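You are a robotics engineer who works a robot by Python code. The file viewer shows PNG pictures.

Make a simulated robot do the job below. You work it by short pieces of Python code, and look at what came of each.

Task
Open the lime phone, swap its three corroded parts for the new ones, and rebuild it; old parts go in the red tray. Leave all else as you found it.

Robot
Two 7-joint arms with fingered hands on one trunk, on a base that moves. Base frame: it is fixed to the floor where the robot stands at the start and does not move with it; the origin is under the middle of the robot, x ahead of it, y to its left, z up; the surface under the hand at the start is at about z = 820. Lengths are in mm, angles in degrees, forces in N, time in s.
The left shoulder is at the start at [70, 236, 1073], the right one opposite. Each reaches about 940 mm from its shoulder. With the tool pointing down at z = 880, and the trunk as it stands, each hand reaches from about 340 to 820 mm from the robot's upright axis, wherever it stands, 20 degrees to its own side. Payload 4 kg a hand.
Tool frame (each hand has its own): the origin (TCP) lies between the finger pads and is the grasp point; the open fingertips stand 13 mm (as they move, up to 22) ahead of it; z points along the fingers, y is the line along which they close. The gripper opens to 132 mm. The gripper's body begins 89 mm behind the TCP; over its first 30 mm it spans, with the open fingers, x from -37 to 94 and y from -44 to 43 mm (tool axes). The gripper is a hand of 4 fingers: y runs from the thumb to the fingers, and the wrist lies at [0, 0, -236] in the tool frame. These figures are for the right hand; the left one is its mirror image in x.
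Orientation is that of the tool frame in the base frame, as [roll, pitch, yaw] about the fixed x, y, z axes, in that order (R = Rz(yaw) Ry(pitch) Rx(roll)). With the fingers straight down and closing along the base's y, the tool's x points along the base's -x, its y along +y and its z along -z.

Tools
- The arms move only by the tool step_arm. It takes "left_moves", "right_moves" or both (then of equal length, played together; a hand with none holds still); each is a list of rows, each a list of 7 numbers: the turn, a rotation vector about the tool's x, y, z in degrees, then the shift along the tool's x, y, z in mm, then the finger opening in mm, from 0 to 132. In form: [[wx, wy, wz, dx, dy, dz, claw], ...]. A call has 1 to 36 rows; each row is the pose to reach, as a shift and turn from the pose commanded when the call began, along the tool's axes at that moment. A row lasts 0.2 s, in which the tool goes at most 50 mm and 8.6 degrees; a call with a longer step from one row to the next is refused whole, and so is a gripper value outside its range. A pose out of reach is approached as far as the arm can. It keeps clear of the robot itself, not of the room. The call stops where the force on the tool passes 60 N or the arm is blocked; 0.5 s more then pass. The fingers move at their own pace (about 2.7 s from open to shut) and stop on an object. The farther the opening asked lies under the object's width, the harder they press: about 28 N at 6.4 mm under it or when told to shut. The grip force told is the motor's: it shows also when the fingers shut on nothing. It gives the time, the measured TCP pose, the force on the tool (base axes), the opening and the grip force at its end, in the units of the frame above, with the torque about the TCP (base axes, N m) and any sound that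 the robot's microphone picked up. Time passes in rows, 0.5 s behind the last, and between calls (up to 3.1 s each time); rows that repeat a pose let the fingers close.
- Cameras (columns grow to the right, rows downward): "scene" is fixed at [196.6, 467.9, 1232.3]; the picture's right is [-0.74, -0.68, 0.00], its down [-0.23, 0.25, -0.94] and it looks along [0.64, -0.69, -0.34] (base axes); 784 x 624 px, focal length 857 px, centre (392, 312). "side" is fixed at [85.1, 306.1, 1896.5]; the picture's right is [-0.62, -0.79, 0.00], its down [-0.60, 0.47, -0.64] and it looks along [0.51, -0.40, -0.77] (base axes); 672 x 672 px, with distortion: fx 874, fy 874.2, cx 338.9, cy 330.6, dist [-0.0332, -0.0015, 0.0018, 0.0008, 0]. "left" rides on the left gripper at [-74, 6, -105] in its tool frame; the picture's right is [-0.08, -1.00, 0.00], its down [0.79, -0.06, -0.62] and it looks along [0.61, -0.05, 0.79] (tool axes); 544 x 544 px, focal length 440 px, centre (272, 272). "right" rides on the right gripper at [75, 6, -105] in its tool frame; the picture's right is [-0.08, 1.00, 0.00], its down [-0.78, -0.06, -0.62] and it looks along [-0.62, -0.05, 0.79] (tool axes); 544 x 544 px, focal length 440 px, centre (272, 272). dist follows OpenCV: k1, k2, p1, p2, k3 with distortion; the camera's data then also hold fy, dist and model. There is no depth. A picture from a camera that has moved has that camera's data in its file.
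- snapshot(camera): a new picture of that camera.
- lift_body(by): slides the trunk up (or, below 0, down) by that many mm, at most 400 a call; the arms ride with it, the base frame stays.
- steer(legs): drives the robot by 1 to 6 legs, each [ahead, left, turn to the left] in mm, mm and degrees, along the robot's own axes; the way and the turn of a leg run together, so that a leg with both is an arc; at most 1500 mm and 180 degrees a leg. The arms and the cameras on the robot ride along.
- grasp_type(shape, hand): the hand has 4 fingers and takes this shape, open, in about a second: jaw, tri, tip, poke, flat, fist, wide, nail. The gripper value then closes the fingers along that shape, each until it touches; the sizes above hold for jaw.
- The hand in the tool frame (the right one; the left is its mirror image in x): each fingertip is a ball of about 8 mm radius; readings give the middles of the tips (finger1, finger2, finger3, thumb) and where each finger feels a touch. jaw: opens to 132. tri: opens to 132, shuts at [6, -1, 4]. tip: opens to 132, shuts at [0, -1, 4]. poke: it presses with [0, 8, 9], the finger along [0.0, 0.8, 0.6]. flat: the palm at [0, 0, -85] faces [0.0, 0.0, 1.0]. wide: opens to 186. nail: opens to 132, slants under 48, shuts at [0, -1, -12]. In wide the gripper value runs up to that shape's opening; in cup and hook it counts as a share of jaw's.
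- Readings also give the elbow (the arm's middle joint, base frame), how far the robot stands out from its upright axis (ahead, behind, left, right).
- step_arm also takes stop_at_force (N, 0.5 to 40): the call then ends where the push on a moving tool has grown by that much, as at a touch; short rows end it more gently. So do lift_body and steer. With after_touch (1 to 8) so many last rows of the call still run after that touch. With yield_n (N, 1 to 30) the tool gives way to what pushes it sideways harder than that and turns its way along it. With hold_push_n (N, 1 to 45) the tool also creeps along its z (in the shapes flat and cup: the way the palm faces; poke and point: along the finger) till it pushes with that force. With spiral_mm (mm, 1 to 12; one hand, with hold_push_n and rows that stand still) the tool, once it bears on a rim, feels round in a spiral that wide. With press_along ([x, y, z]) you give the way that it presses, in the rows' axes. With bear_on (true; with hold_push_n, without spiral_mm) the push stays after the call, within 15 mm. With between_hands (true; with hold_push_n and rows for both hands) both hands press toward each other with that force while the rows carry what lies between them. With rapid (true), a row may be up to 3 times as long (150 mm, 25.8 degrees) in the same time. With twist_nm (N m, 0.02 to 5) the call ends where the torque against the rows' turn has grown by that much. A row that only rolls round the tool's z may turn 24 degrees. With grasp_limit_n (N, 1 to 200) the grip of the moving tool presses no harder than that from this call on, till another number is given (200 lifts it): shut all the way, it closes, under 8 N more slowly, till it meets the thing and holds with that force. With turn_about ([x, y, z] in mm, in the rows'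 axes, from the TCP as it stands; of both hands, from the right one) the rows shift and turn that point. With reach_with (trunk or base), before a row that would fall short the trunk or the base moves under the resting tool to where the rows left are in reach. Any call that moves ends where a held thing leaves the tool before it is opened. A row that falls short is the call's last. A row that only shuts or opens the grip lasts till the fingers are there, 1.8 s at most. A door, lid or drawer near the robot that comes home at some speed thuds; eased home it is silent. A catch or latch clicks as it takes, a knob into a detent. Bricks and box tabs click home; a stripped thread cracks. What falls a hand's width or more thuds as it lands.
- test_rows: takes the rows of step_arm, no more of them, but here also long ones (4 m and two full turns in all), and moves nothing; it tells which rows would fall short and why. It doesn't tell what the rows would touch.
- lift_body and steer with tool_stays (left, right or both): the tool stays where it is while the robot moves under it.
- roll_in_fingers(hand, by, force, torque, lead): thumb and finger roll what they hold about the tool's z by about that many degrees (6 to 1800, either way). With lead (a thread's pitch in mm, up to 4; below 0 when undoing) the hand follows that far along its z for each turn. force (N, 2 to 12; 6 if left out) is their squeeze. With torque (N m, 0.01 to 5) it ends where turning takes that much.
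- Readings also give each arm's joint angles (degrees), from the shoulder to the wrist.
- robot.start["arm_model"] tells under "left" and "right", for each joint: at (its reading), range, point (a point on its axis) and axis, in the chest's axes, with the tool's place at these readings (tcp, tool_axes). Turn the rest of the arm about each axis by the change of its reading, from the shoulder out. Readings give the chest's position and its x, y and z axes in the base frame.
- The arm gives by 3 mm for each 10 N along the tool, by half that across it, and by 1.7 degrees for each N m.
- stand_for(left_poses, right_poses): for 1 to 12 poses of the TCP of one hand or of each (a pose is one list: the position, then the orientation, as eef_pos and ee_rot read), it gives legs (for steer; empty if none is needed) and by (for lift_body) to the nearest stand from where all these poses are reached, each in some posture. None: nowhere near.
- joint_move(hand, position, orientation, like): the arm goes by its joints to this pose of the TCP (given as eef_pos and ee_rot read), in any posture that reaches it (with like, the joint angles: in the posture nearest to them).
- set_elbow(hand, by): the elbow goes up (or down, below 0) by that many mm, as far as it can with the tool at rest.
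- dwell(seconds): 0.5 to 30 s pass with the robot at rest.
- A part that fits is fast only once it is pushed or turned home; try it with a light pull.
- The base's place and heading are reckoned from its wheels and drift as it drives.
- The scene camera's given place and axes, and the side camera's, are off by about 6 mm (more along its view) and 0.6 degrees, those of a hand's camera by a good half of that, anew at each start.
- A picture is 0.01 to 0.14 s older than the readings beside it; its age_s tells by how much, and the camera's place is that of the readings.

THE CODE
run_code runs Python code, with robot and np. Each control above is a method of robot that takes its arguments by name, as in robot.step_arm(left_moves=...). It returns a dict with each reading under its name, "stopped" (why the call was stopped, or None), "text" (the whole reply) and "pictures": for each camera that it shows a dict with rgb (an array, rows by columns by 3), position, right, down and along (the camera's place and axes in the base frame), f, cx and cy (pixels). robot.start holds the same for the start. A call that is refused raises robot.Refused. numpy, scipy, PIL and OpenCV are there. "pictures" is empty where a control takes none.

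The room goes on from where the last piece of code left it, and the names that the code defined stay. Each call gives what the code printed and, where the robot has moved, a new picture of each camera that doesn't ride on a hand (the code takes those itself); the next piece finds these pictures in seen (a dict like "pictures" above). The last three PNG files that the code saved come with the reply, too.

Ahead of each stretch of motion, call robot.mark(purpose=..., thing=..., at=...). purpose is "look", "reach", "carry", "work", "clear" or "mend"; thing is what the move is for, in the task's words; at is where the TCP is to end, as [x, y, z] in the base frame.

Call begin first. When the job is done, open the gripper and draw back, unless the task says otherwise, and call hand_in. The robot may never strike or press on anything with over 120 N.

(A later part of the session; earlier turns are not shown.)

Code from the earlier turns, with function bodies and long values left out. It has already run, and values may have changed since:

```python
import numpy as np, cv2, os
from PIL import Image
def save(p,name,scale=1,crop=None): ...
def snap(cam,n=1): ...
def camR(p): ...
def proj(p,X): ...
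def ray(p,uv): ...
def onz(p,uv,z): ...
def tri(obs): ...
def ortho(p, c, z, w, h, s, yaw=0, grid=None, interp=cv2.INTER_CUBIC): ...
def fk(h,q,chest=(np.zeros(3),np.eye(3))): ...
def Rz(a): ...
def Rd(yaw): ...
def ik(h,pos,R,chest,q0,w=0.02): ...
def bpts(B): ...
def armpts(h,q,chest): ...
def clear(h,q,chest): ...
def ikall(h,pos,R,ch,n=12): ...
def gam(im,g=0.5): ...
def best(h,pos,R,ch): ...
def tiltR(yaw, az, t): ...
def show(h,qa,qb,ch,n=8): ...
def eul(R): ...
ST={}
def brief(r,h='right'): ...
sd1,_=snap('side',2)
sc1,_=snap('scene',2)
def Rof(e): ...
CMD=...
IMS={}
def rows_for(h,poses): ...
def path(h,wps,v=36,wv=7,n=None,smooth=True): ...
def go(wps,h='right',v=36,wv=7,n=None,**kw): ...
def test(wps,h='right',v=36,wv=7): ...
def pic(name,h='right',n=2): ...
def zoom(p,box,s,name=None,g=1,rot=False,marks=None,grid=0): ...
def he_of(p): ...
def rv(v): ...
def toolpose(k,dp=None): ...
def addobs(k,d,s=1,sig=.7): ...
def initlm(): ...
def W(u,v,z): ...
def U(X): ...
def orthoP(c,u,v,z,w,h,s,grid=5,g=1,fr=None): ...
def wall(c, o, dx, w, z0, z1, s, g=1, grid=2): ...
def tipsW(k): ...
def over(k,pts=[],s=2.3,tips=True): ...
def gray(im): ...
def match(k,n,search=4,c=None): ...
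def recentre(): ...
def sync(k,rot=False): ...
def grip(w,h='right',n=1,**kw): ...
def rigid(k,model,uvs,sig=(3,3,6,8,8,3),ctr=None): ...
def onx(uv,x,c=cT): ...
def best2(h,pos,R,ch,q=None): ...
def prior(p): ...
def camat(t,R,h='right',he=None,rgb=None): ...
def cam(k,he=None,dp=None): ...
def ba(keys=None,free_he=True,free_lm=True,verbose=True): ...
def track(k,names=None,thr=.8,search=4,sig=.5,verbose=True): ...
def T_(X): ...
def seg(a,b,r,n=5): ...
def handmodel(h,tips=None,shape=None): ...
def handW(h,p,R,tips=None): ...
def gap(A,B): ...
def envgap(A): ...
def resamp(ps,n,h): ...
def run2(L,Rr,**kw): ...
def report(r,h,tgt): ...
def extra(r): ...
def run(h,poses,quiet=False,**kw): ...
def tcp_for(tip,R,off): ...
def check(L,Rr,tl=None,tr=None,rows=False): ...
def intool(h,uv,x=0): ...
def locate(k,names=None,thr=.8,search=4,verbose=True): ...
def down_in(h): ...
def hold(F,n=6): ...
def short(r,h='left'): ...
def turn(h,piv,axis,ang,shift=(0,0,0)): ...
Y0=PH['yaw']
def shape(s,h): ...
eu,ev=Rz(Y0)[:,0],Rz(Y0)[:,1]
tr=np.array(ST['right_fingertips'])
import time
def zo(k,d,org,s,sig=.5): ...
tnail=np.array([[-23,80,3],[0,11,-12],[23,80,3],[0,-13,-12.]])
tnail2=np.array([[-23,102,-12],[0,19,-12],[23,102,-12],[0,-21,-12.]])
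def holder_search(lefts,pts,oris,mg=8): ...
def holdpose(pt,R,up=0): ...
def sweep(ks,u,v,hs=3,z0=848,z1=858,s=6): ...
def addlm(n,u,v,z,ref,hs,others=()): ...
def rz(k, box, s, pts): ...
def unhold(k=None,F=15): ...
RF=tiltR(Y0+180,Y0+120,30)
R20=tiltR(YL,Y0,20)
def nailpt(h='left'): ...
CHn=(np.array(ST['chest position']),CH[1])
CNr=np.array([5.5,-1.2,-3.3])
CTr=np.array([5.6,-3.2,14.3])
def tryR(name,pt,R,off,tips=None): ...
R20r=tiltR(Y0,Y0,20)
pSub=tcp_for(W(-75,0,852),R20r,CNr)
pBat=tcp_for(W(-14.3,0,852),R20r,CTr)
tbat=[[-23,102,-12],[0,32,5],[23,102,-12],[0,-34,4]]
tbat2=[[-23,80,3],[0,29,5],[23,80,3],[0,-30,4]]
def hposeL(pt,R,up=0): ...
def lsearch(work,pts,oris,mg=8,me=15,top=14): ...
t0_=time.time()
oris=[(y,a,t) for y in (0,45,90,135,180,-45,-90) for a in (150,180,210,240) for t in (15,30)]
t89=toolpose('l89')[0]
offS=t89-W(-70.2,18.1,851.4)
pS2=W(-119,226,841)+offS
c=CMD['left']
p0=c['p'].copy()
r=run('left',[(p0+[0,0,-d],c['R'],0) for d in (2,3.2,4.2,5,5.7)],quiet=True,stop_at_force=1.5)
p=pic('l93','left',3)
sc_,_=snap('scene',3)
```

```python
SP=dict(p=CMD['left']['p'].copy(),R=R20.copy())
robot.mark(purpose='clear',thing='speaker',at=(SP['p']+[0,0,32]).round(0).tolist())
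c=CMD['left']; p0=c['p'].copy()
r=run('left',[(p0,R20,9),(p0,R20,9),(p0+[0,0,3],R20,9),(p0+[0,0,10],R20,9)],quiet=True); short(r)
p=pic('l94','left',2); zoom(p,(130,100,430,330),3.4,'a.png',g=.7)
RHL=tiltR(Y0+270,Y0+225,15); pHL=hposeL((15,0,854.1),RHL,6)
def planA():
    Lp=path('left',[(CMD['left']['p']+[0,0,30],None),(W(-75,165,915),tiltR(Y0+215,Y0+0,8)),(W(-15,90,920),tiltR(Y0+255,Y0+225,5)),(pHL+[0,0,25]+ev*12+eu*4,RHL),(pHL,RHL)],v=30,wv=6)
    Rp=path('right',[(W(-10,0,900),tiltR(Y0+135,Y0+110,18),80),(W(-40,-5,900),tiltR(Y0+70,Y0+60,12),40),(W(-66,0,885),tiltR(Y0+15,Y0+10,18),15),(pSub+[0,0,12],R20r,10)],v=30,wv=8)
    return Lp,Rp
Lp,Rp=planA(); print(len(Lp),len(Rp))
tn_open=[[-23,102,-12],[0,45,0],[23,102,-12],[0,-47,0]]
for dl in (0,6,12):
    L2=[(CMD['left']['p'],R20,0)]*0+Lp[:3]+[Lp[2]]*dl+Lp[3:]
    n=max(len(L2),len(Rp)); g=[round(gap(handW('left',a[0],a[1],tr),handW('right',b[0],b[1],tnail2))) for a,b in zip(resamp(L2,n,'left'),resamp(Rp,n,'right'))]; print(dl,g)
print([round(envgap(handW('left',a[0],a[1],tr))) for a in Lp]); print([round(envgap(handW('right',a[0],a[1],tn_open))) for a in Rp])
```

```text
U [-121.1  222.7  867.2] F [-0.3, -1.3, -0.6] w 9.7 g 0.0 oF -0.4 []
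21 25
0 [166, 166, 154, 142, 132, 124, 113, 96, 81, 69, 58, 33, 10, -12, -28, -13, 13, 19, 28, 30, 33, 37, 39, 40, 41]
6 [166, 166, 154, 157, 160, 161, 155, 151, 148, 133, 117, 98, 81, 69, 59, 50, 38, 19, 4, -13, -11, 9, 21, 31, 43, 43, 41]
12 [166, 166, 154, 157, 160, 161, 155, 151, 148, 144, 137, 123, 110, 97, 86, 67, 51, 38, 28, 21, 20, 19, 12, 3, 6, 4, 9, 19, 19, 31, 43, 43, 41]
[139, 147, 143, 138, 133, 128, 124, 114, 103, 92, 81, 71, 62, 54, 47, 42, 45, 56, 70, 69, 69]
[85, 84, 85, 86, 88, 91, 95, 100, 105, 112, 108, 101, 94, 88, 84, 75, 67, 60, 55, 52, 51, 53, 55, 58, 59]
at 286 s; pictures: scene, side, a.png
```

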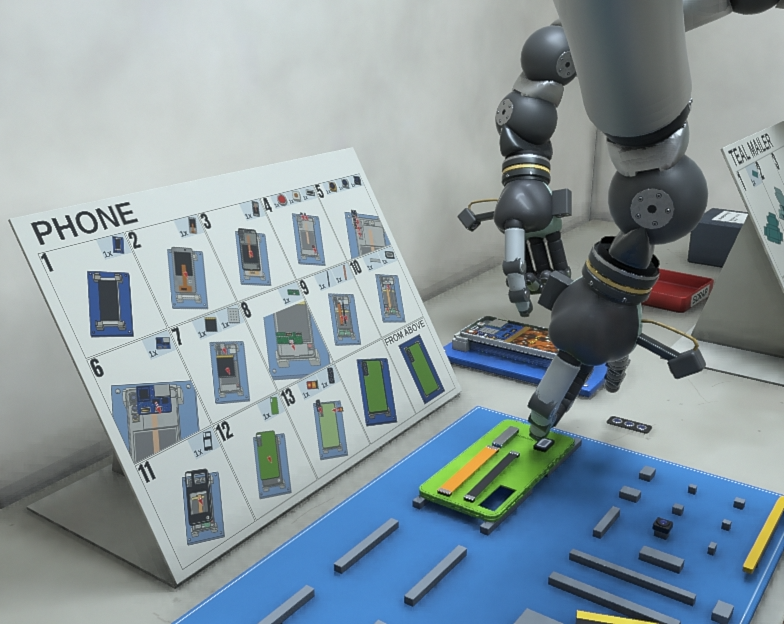

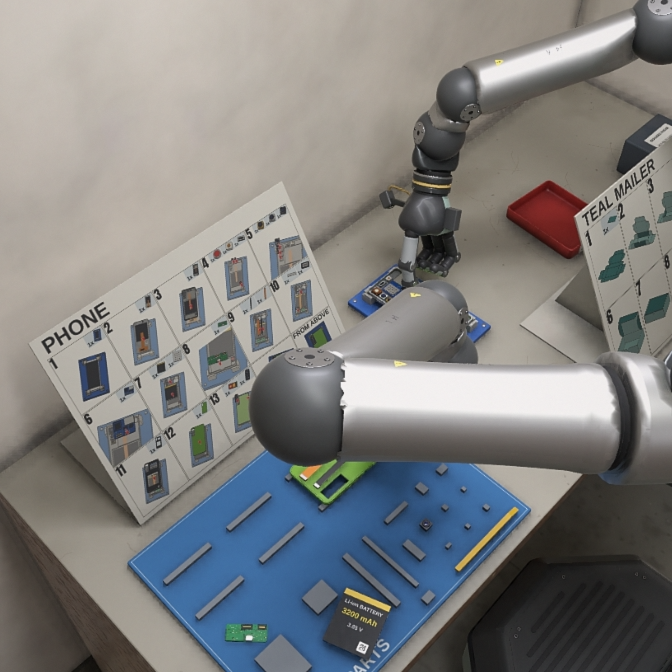

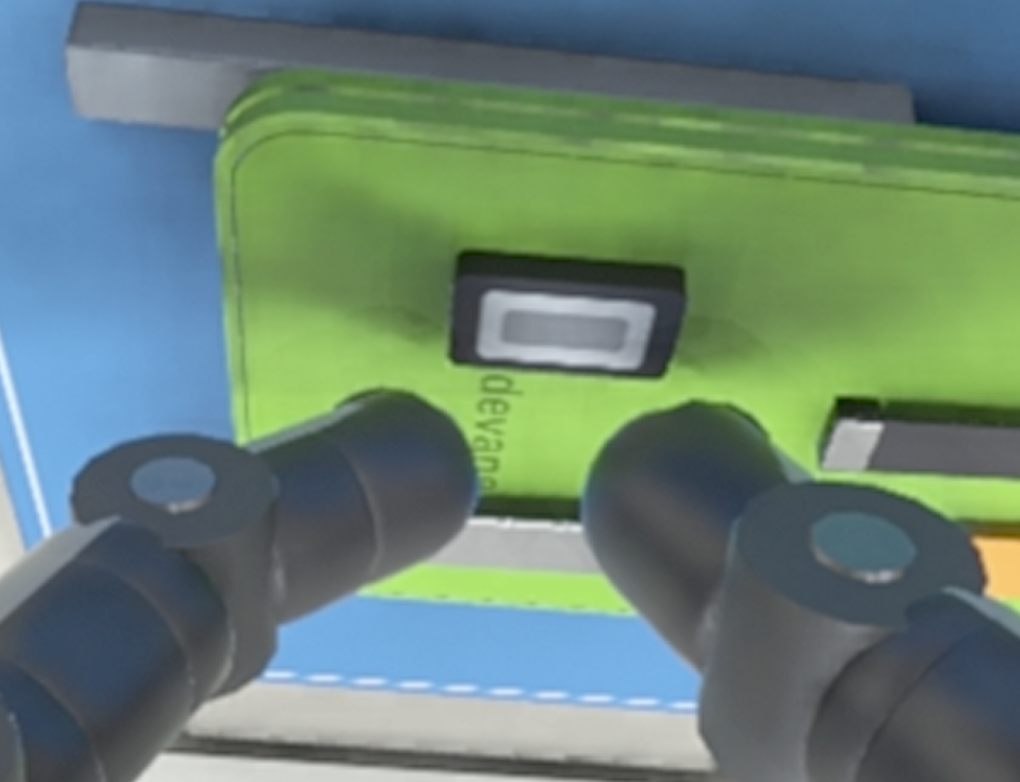

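```python
def ev2(Lp,Rp,tl,trr):
    n=max(len(Lp),len(Rp)); L2=resamp(Lp,n,'left'); R2=resamp(Rp,n,'right'); g=[];e=[];ga=[]
    ql=np.array(ST['left_joint angles']); qr=np.array(ST['right_joint angles'])
    for i,(a,b) in enumerate(zip(L2,R2)):
        A=handW('left',a[0],a[1],tl); B=handW('right',b[0],b[1],trr); g.append(round(gap(A,B))); e.append(round(min(envgap(A),envgap(B))))
        if i%2==0:
            ql,_=best2('left',a[0],a[1],CHn,ql); qr,_=best2('right',b[0],b[1],CHn,qr)
            Al=armpts('left',ql,CHn); Ar=armpts('right',qr,CHn); ga.append((round(gap(Al,Ar)),round(clear('left',ql,CHn)),round(clear('right',qr,CHn))))
    print('n',n,'gap',g); print(' env',min(e),'arm',min(x[0] for x in ga),'clrL',min(x[1] for x in ga),'clrR',min(x[2] for x in ga))
    return min(g),min(e)
Lp=path('left',[(CMD['left']['p']+[0,0,25],None),(W(-70,170,910),tiltR(Y0+215,Y0+0,6)),(W(0,95,910),tiltR(Y0+260,Y0+225,8)),(pHL+[0,0,20]+ev*18+eu*14,RHL),(pHL,RHL)],v=32,wv=7)
Rp=path('right',[(W(-25,-30,903),tiltR(Y0+140,Y0+110,18),90),(W(-65,-45,900),tiltR(Y0+85,Y0+60,8),50),(W(-78,-25,890),tiltR(Y0+30,Y0+20,12),15),(W(-72,-3,875),tiltR(Y0+5,Y0,18),10),(pSub+[0,0,12],R20r,10)],v=30,wv=7.5)
ev2(Lp,Rp,tr,tnail2)
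```

```text
n 27 gap [166, 163, 149, 138, 130, 125, 118, 105, 88, 61, 39, 26, 26, 38, 49, 61, 61, 49, 45, 44, 44, 43, 42, 41, 41, 41, 41]
 env 20 arm 46 clrL 55 clrR 35
at 286 s; pictures: none, as the robot has not moved
```

```python
robot.mark(purpose='reach',thing='corroded sub-board',at=pSub.round(0).tolist())
L1_=path('left',[(CMD['left']['p']+[0,0,28],None)],n=4); R1_=path('right',[(W(-8,-10,905),tiltR(Y0+160,Y0+115,20))],n=4)
r=run2(L1_,R1_)
shape('poke','left'); shape('nail','right')
Lp=path('left',[(W(-70,170,910),tiltR(Y0+215,Y0+0,6)),(W(0,95,910),tiltR(Y0+260,Y0+225,8)),(pHL+[0,0,20]+ev*18+eu*14,RHL),(pHL,RHL)],v=32,wv=7)
Rp=path('right',[(W(-28,-32,903),tiltR(Y0+135,Y0+110,16),80),(W(-68,-45,900),tiltR(Y0+85,Y0+60,8),40),(W(-78,-25,890),tiltR(Y0+30,Y0+20,12),10),(W(-72,-3,875),tiltR(Y0+5,Y0,18),8),(pSub+[0,0,12],R20r,8)],v=30,wv=7.5)
g,e=ev2(Lp,Rp,tr,tnail2)
if g>15 and e>12 and check(Lp,Rp,tr,tnail2,rows=True):
    r=run2(Lp,Rp)
    p=pic('p63','right',3); locate('p63'); zoom(p,(0,0,544,544),2,'a.png',g=.8)
    p=pic('l95','left',3); locate('l95'); zoom(p,(0,0,544,544),2,'b.png',g=.8)
    print(r['right_fingertips'],r['left_fingertips'])
```

```text
L t 286.9 U [-120.6  221.   894.9] err [-0.8 -0.1 -1.5] [-0.   0.1  0.5] F [-0.1, 0.7, -0.1] M [0.02, 0.01, -0.04] w 9.7 g 0.0 q [103, 48, -122, 135, -64, -29, 81] clr 195
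R t 286.9 U [ -9.6 -11.7 906.9] err [-1.3 -1.9  1.9] [ 0.1  0.8 -0.7] F [-0.3, 0.4, 0.1] M [-0.01, 0.02, -0.05] w 0.1 g 0.1 q [95, 19, -110, 83, -57, 22, -90] clr 143
n 24 gap [166, 157, 148, 142, 137, 121, 110, 81, 55, 34, 24, 25, 35, 47, 62, 59, 48, 44, 43, 42, 41, 41, 41, 41]
 env 21 arm 46 clrL 56 clrR 35
rows 24 hand gap min 24 end 41 env L 21 R 33
['every row is in reach']
L t 295.3 U [ 16.6   3.2 873.8] err [ 3.3  1.6 -0.7] [-0.2 -0.3  0.5] F [-0.1, 0.3, -0.9] M [0.01, 0.03, 0.01] w 0.0 g 0.0 q [89, 7, -106, 63, -71, 21, 148] clr 80
R t 295.3 U [-69.8   0.5 862.9] err [-1.  -0.9  0.1] [-0.1  0.5 -0.7] F [0.5, 0.0, -0.3] M [-0.01, -0.01, 0.01] w 8.2 g 0.1 q [94, 7, -113, 107, -70, -22, 100] clr 54
p63 S1(-1.0,-0.1)0.86 D3(1.7,1.5)0.92 c1(-0.5,0.7)0.91 BA(-1.3,0.6)0.93 BC(-1.1,0.6)0.91 BD(-1.2,0.7)0.97
p63 [ 0.43 -0.26  0.53 -0.02  0.16 -0.19] n 6 rms px 0.38 []
  tool U [-69.38   0.33 863.55] rot err [-0.08  0.53 -0.65]
l95 FC(-2.3,0.0)0.95 BB(-2.2,0.5)0.97 BC(-2.1,0.3)0.99 BD(-2.2,0.2)0.99 BE(-2.3,0.3)0.99 CHP(-2.0,-0.1)0.83
l95 [ 2.06  0.15 -0.04  0.01 -0.1   0.13] n 6 rms px 0.45 []
  tool U [ 17.12   2.42 874.56] rot err [-0.13 -0.26  0.55]
[[23.0, 103.4, -13.2], [-0.4, 11.8, -11.3], [-22.8, 99.8, -9.7], [0.3, -14.2, -11.5]] [[-24.0, 10.8, -32.7], [0.3, 10.9, -32.8], [23.0, 11.4, -33.8], [-0.2, 0.1, 4.3]]
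at 295 s; pictures: scene, side, a.png, b.png
```

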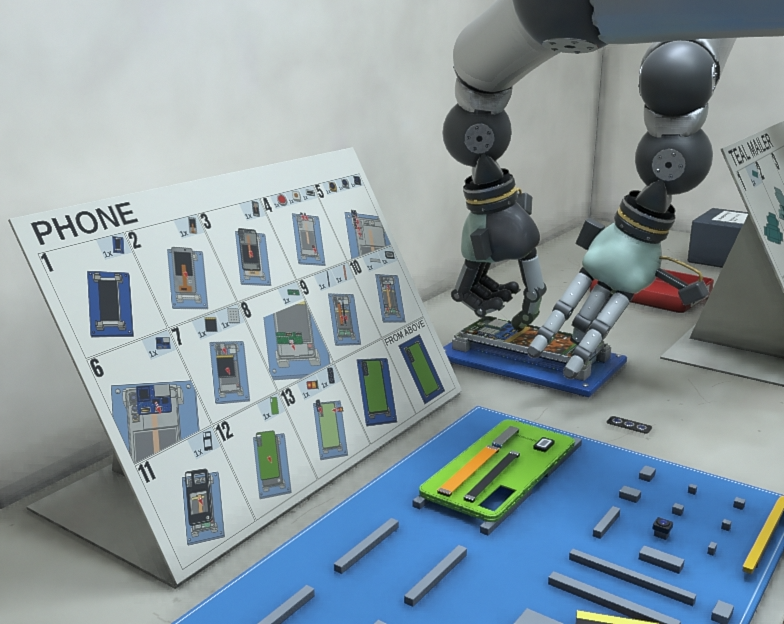

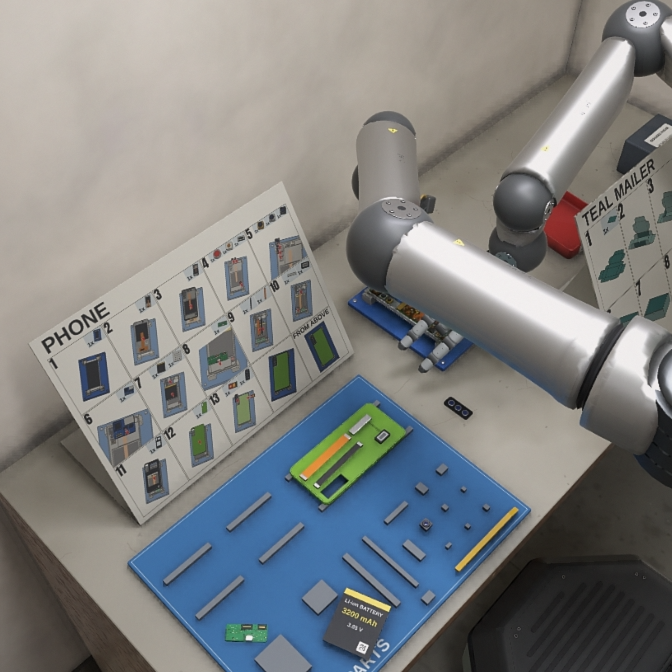

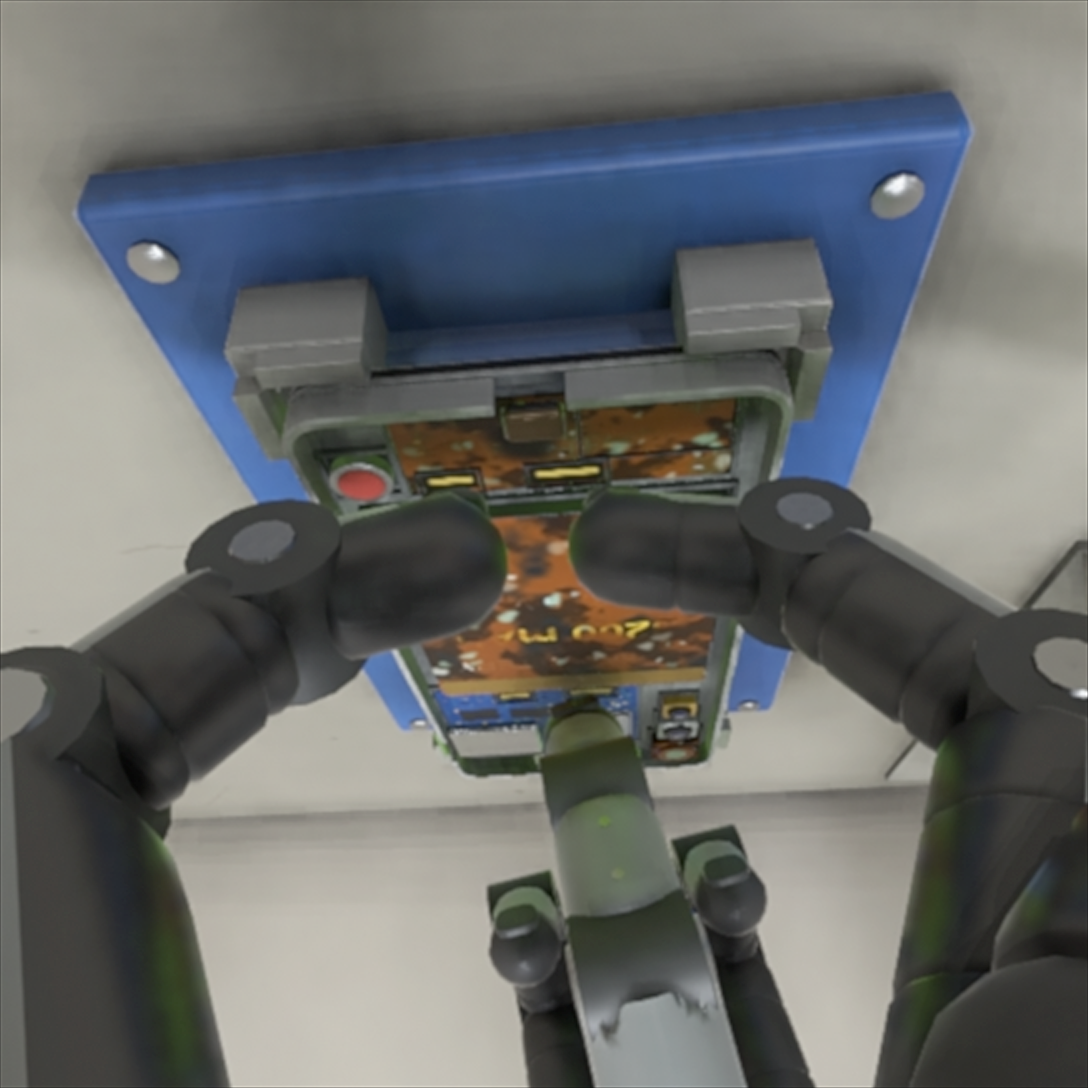

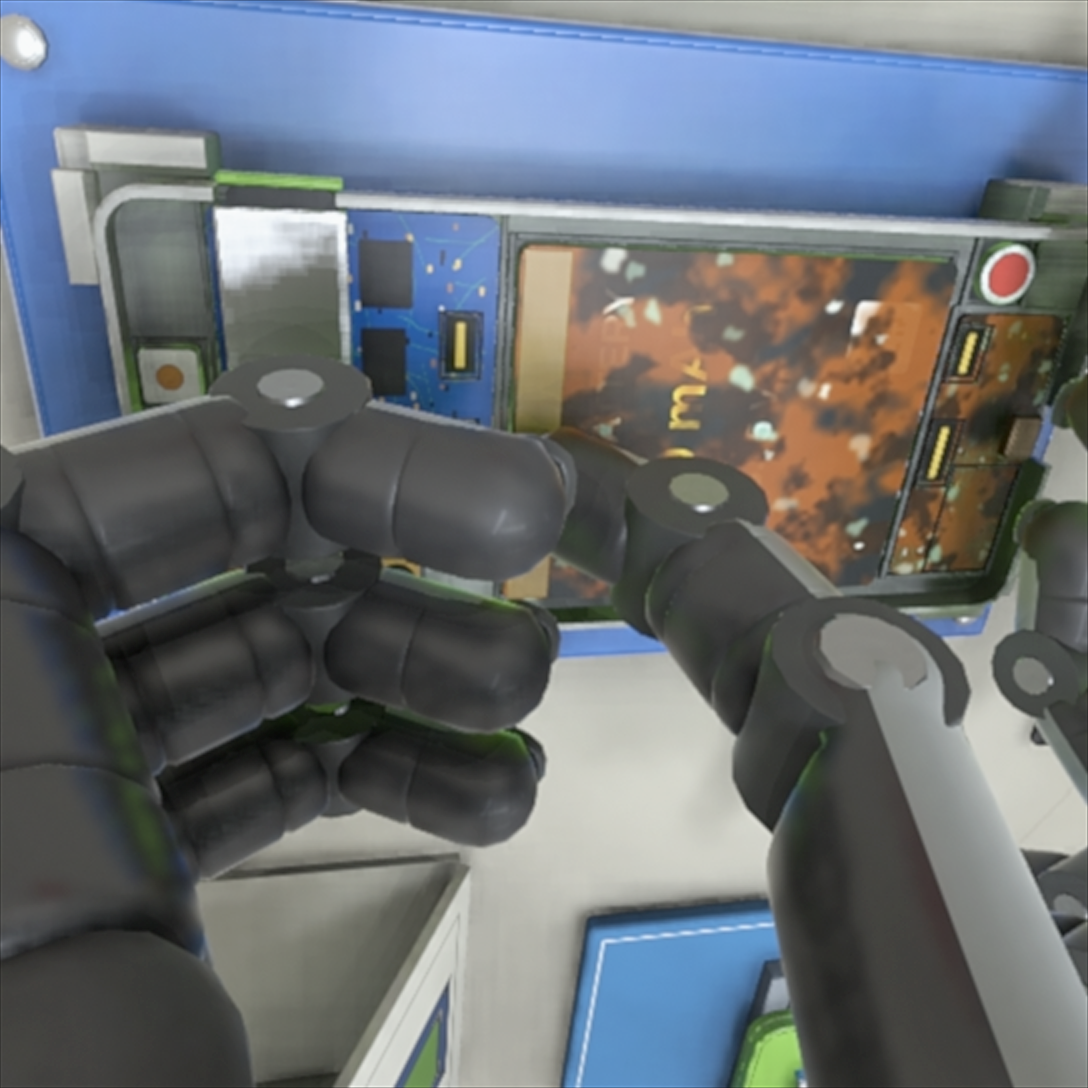

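```python
ims=[orthoP(cam('l95'),-67,0,851.4,84,34,12,g=.7),orthoP(cam('p63'),-67,0,851.4,84,34,12,g=.7),orthoP(cam('p63'),-72,0,853.9,84,20,12,g=.7)]
Image.fromarray(np.vstack(ims)).save('a.png')
Image.fromarray(orthoP(cam('l95'),-14,0,854.1,84,90,11,g=.7)).save('b.png')
print(sweep(['l53','l67','l71','l82','l86','p63'],-73.5,0,3.5,850,857))
```

```text
(np.float64(855.7), 0.66)
at 295 s; pictures: a.png, b.png
```

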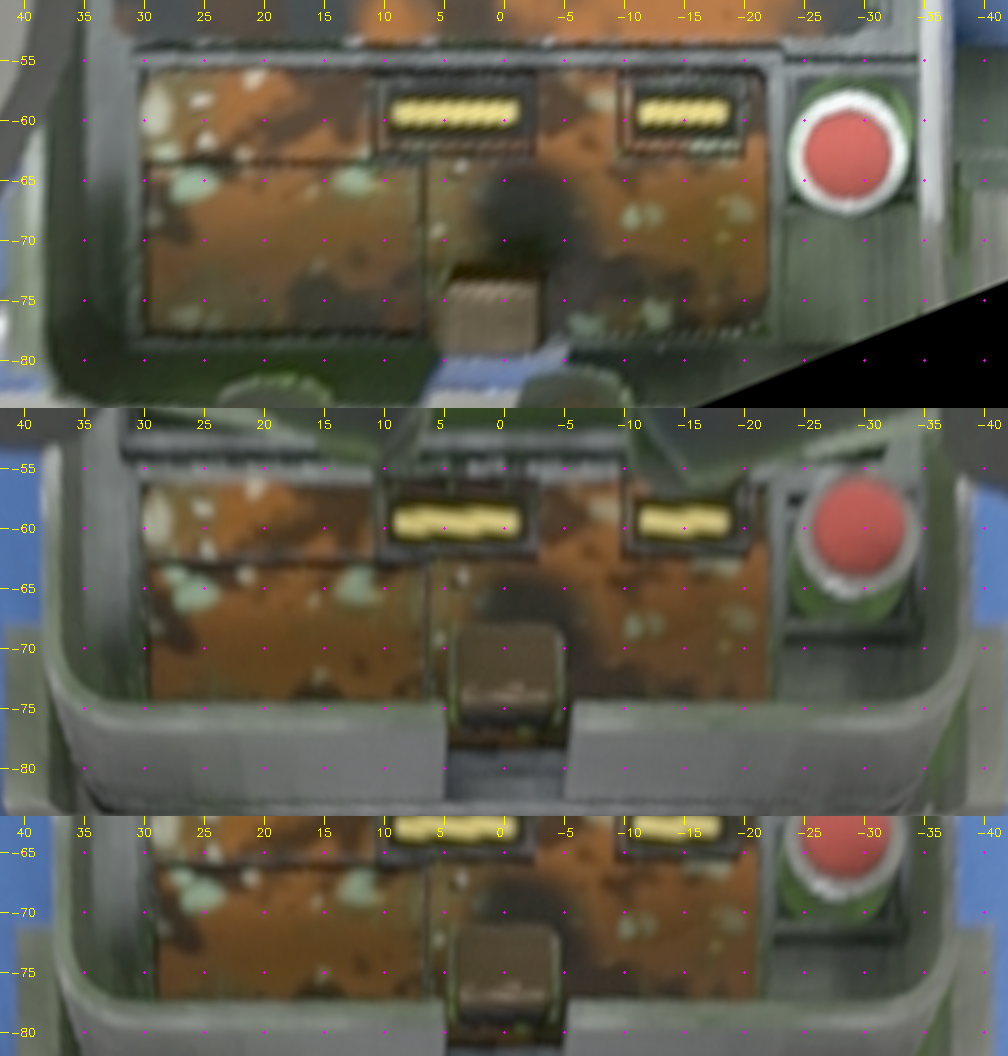

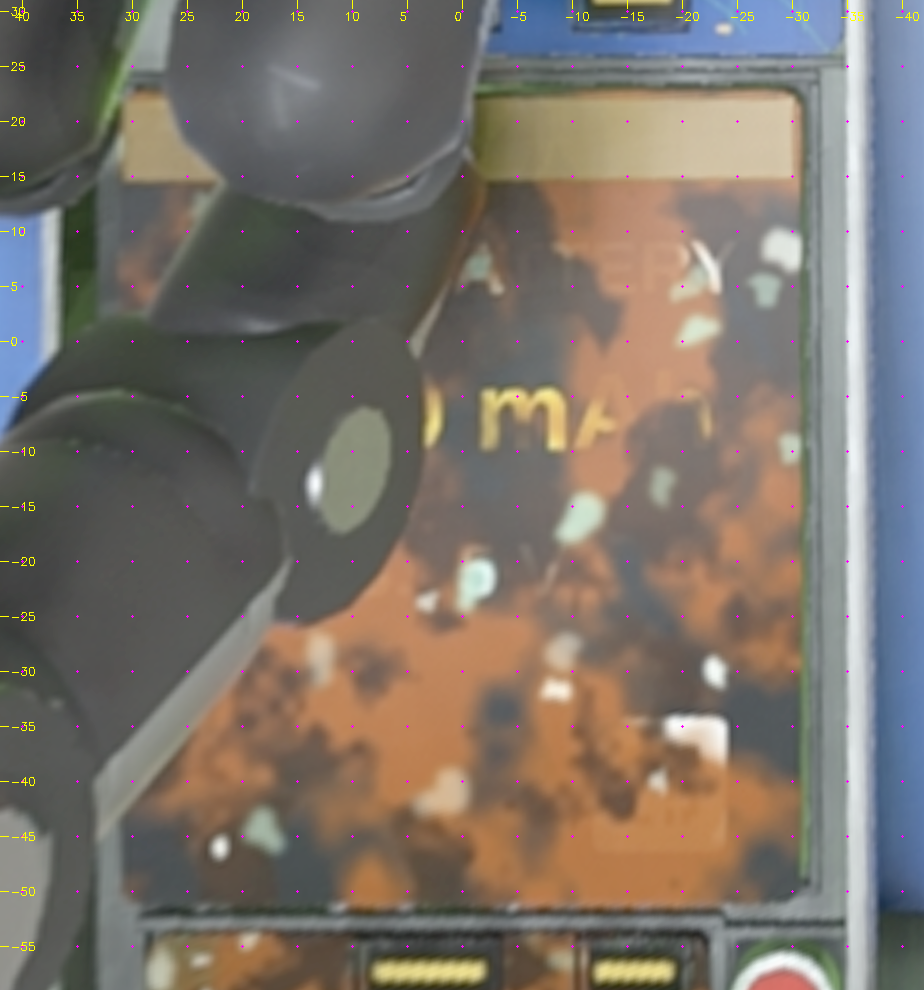

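```python
def holdL(F,n=8):
    c=CMD['left']; return run('left',[(c['p'],c['R'],c['w'])]*n,hold_push_n=F,bear_on=True,press_along=down_in('left'))
def unholdL(k=None,F=20):
    p=toolpose(k)[0] if k else np.array(ST['left_eef_pos'])
    CMD['left']['p']=p-np.array([0,0,0.42*F]); return p
def sy(k,f=.7):
    t,R=toolpose(k); h=IMS[k]['hand']; d=t-CMD[h]['p']; print('sy',(Rz(-Y0)@d).round(2)); CMD[h]['p']=CMD[h]['p']+d*np.array([f,f,1])
pSub=tcp_for(W(-74.6,0,852),R20r,CNr)
sy('p63'); sy('l95')
robot.mark(purpose='reach',thing='corroded sub-board',at=pSub.round(0).tolist())
a=CMD['left']['p'].copy(); b=hposeL((14,1,854.1),RHL,1)
r=run2([(a+(b-a)*s,RHL,0) for s in (.3,.6,.85,1)],[(pSub+[0,0,d],R20r,8) for d in (9,6,4,3)])
r=holdL(22)
p=pic('p64','right',3); locate('p64'); zoom(p,(190,185,370,295),5.6,'a.png',g=.6,grid=10)
```

```text
sy [-0.68 -0.87  0.77]
sy [4.04 0.34 0.11]
L t 297.1 U [ 12.    5.  868.7] err [-0.3  1.9 -0.8] [-0.2 -0.3  0.5] F [1.6, -0.4, 0.1] M [0.01, 0.02, -0.01] w 0.0 g 0.1 q [88, 7, -106, 64, -70, 20, 148] clr 80
R t 297.1 U [-68.1   0.3 855.9] err [ 0.3 -0.9  2.1] [ 0.   0.5 -0.7] F [0.0, 0.7, -0.3] M [0.0, -0.01, -0.04] w 8.2 g 0.0 q [93, 7, -114, 107, -69, -23, 100] clr 54
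L t 299.2 U [ 11.8   4.8 868.4] err [-0.5  1.7 -1.1] [-0.3 -0.4  0.6] F [-3.5, 1.5, 25.7] M [0.09, 0.02, 0.02] w 0.0 g 0.0 q [88, 7, -106, 63, -70, 20, 148] clr 81
   >> left_mean force: [-3.7, 0.52, 19.28]
   >> left_still pressing with: 22
   >> left_touch: [-, -, -, [5.5, 4.1, 13.8]]
   >> right_mean force: [0.12, -0.02, 0.02]
p64 S1(-0.8,-0.7)0.85 D3(-0.4,1.8)0.80 c1(-1.7,-0.0)0.88 BA(-1.9,-0.1)0.90 BC(-1.6,0.1)0.88 BD(-1.9,0.3)0.96
p64 [ 0.05  0.25  0.76 -0.03  0.08 -0.2 ] n 6 rms px 0.49 []
  tool U [-70.02   1.02 855.32] rot err [-0.09  0.41 -0.7 ]
at 299 s; pictures: scene, side, a.png
```

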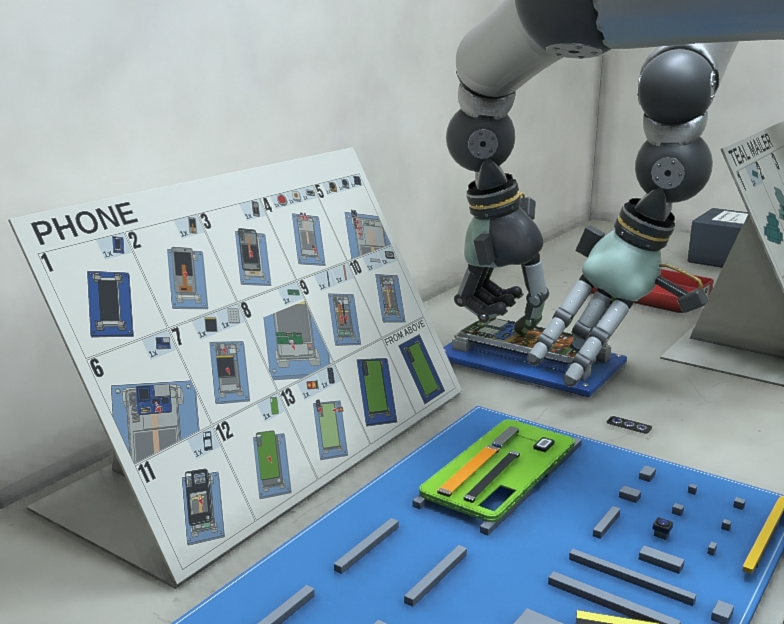

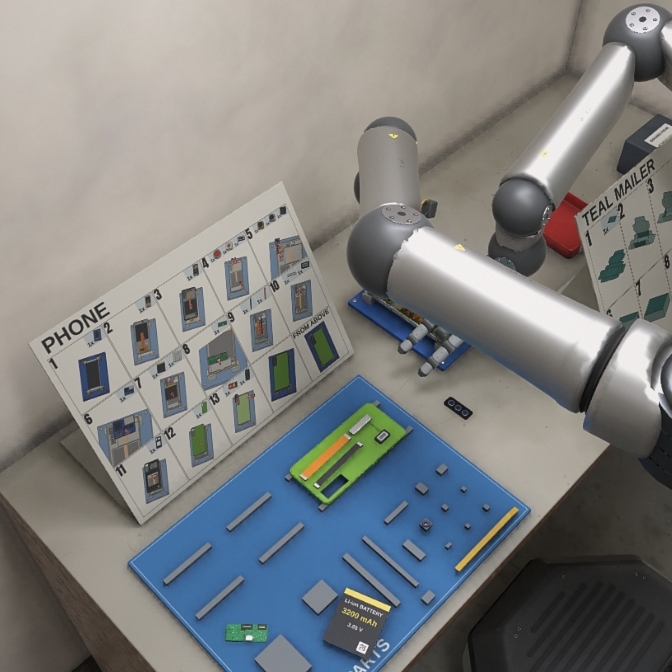

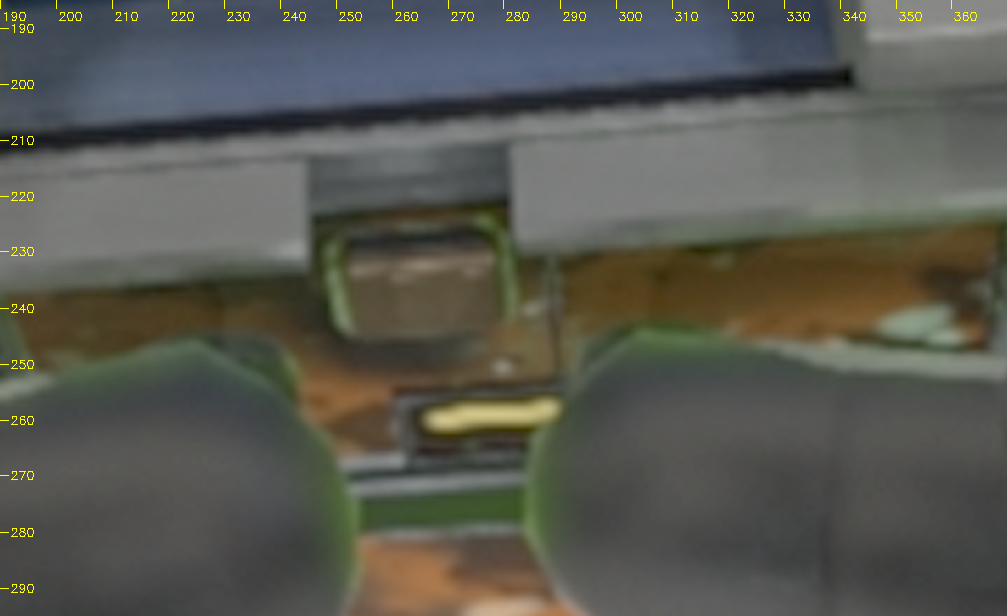

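```python
sy('p64',.8)
r=run('right',[(pSub+[0,0,d],R20r,8) for d in (2.2,.8,0)],quiet=True); short(r,'right')
c=CMD['right']
r=run('right',[(c['p'],R20r,8)]*4,quiet=True,hold_push_n=3,press_along=down_in('right')); short(r,'right')
p=pic('p65','right',3); locate('p65'); zoom(p,(190,185,370,295),5.6,'a.png',g=.6,grid=10); print(r['right_fingertips'])
```

```text
sy [-1.71 -0.18  1.54]
U [-68.3  -0.2 850.7] F [-0.2, 0.3, 0.8] w 8.2 g 0.1 oF 20.2 []
U [-66.9  -0.5 849.9] F [-0.3, -1.1, 3.8] w 8.5 g 0.1 oF 21.0 ['right_mean force: [0.0, -0.71, 2.55]', 'right_touch: [-, [3.6, 5.9, -4.5], -, [5.8, -7.0, -3.6]]']
p65 S1(0.6,-0.2)0.83 BA(2.0,-0.3)0.91 BC(2.1,-0.6)0.88 BD(2.1,-0.9)0.96 BF(1.8,-0.4)0.94
p65 [-0.13  0.48 -0.7  -0.02  0.1  -0.02] n 6 rms px 0.23 []
  tool U [-67.44   0.25 848.89] rot err [-0.07  0.51 -0.48]
[[23.0, 103.4, -13.2], [-0.4, 11.8, -11.3], [-22.8, 99.8, -9.7], [-0.4, -12.6, -13.3]]
at 302 s; pictures: scene, side, a.png
```

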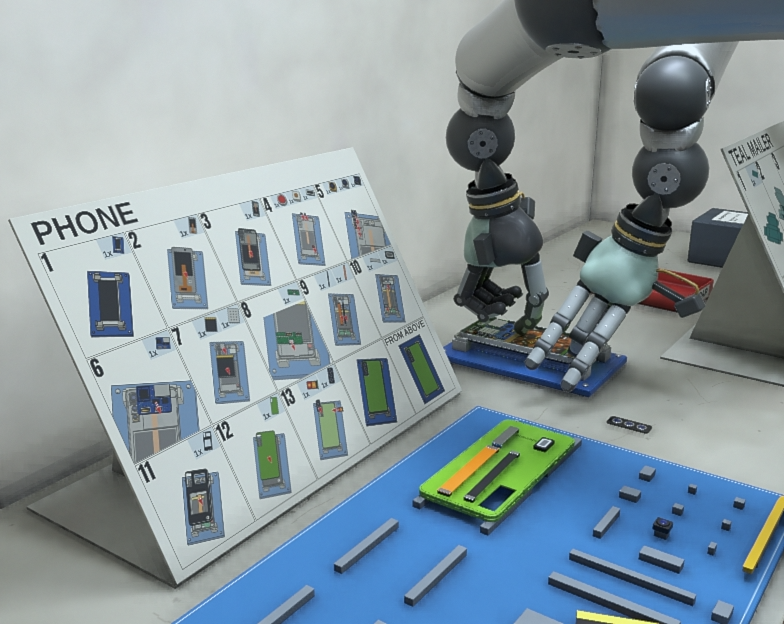

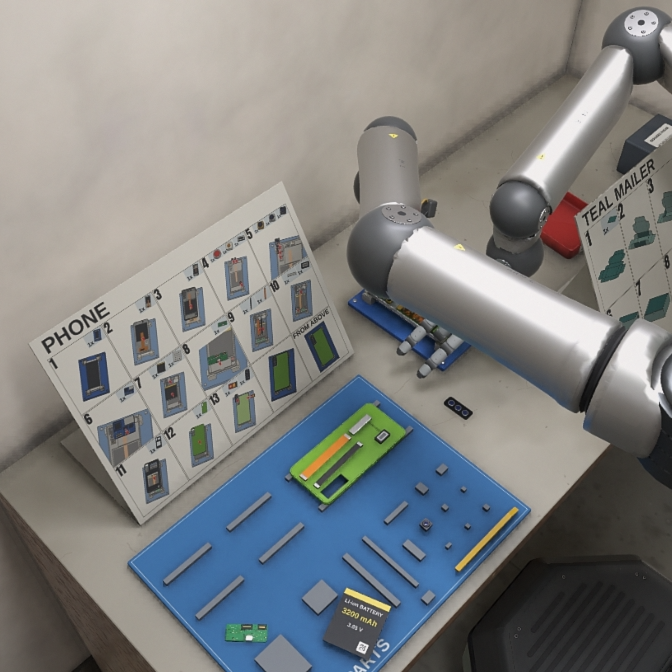

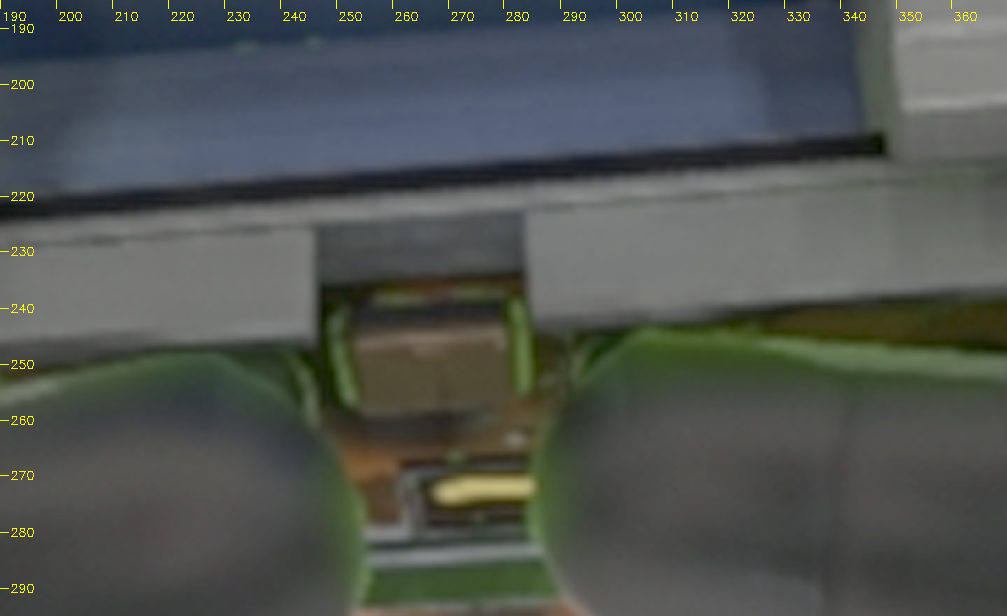

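```python
robot.mark(purpose='work',thing='corroded sub-board',at=(pSub+[0,0,5]).round(0).tolist())
c=CMD['right']; p0=c['p']+[0,0,1.3]-eu*1.0
r=run('right',[(p0,R20r,8)]+[(p0,R20r,0)]*6,quiet=True,grasp_limit_n=16); short(r,'right'); print(r['right_fingertips'])
p=pic('p66','right',3); locate('p66'); zoom(p,(190,185,370,295),5.6,'a.png',g=.6,grid=10)
if r['right_width']>.5:
    r=run('right',[(p0+[0,0,d],R20r,0) for d in (.7,1.4,2,2.6,3.2,3.2)],quiet=True); short(r,'right'); print(r['right_fingertips'])
    p=pic('p67','right',3); locate('p67'); zoom(p,(190,185,370,295),5.6,'b.png',g=.6,grid=10)
```

```text
U [-68.8   0.7 849.9] F [2.1, 2.0, 1.8] w 4.1 g 16.0 oF 22.3 ['right_mean force: [1.44, 0.93, 2.42]', 'right_touch: [-, [4.3, 6.1, -3.2], -, [4.2, -6.0, -3.9]]']
[[23.0, 83.8, 2.0], [0.7, 10.6, -9.7], [-23.3, 88.6, -0.6], [0.1, -12.0, -11.8]]
p66 S1(-0.1,-0.6)0.81 c1(2.2,-0.5)0.87 BA(0.7,-0.6)0.90 BC(0.9,-0.8)0.88 BD(0.8,-1.0)0.96 BF(0.6,-0.8)0.94
p66 [ 0.19  0.77 -0.35 -0.01  0.08  0.01] n 6 rms px 0.30 []
  tool U [-68.45   0.77 849.56] rot err [-0.05  0.47 -0.48]
U [-68.7   0.6 851.7] F [0.3, 0.3, -1.0] w 3.7 g 7.2 oF 22.0 ['right_touch: [-, [3.9, 5.0, -2.3], -, [3.6, -5.9, -3.1]]', 'heard: pop']
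[[22.9, 77.9, 3.8], [0.7, 10.6, -9.7], [-22.8, 83.6, 1.0], [0.1, -12.0, -11.8]]
p67 S1(-0.0,-0.6)0.80 D2(3.2,-2.6)0.84 c1(3.5,-0.5)0.89 BA(1.5,-0.7)0.90 BC(1.6,-1.0)0.89 BD(1.7,-1.2)0.96 BF(1.3,-0.8)0.95
p67 [ 0.3   0.86 -0.65  0.07  0.19  0.06] n 7 rms px 0.42 []
  tool U [-68.33   0.96 851.77] rot err [ 0.04  0.49 -0.45]
at 306 s; pictures: scene, side, a.png, b.png
```

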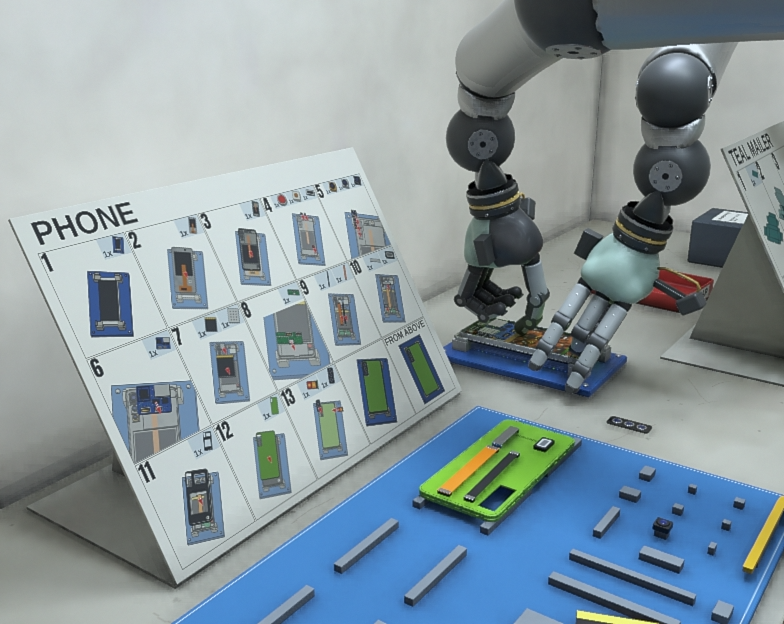

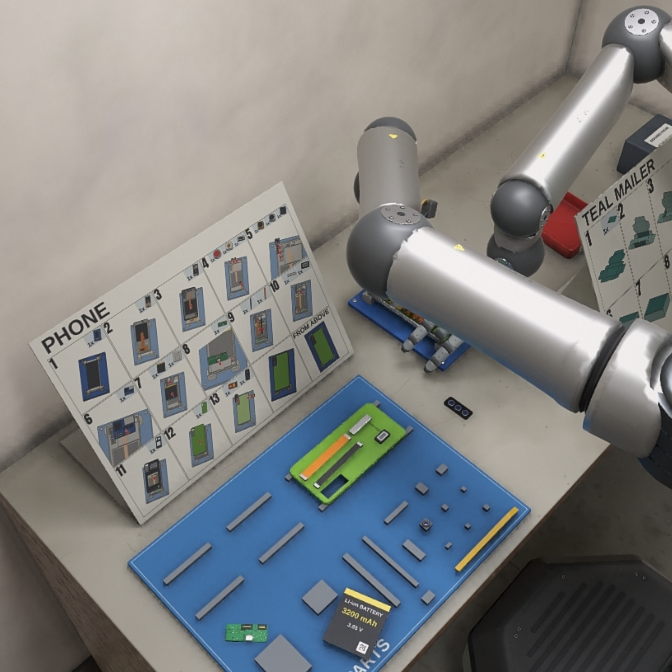

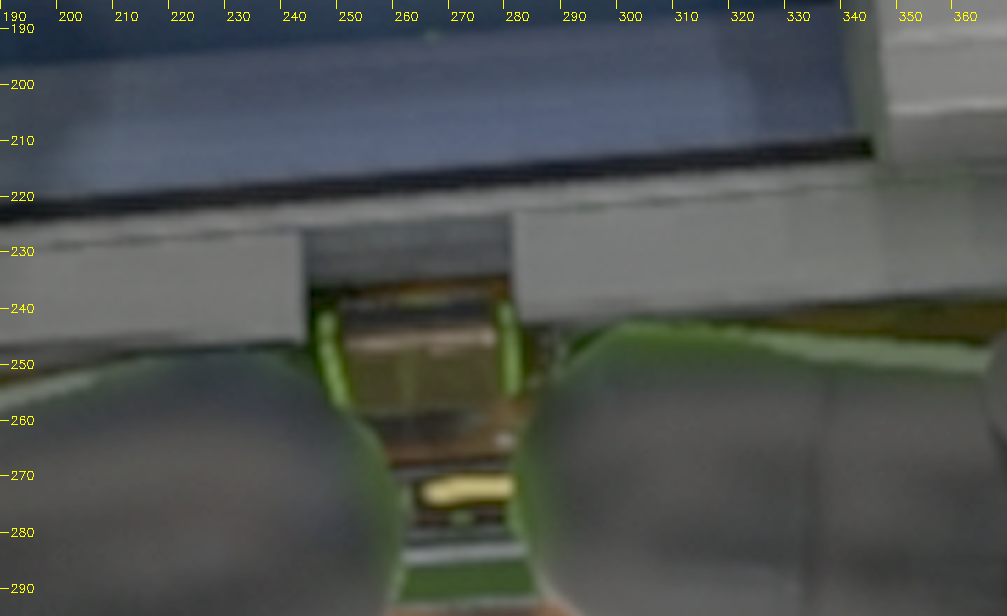

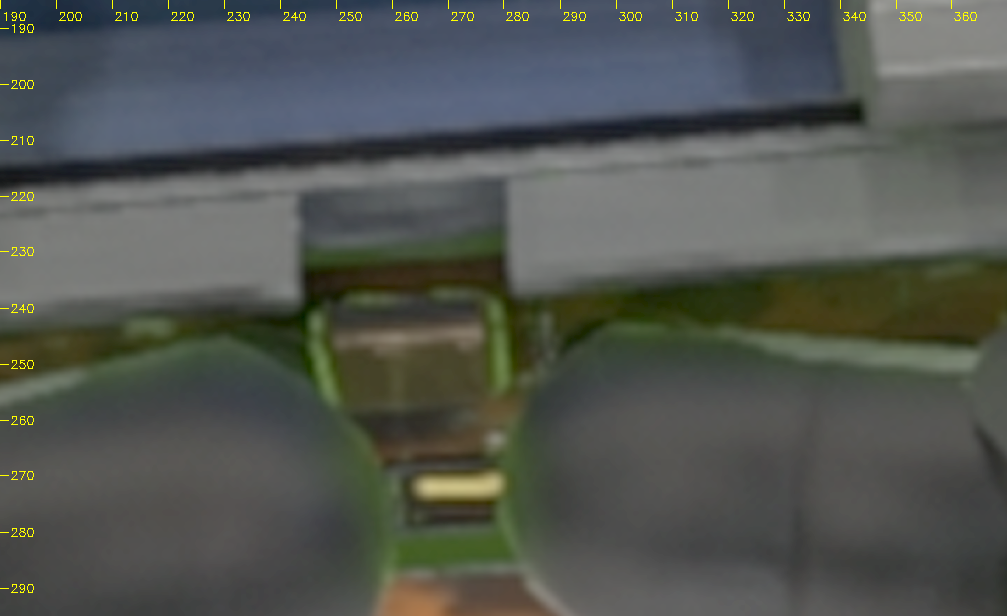

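```python
s_=None
sd_,_=snap('side',3); sc_,_=snap('scene',3)
zoom(sd1 if isinstance(sd1,dict) else sd_,(480,160,620,280),7,'a.png',grid=10); zoom(sc1 if isinstance(sc1,dict) else sc_,(570,240,730,330),6.4,'b.png',grid=10)
```

```text
at 306 s; pictures: a.png, b.png
```

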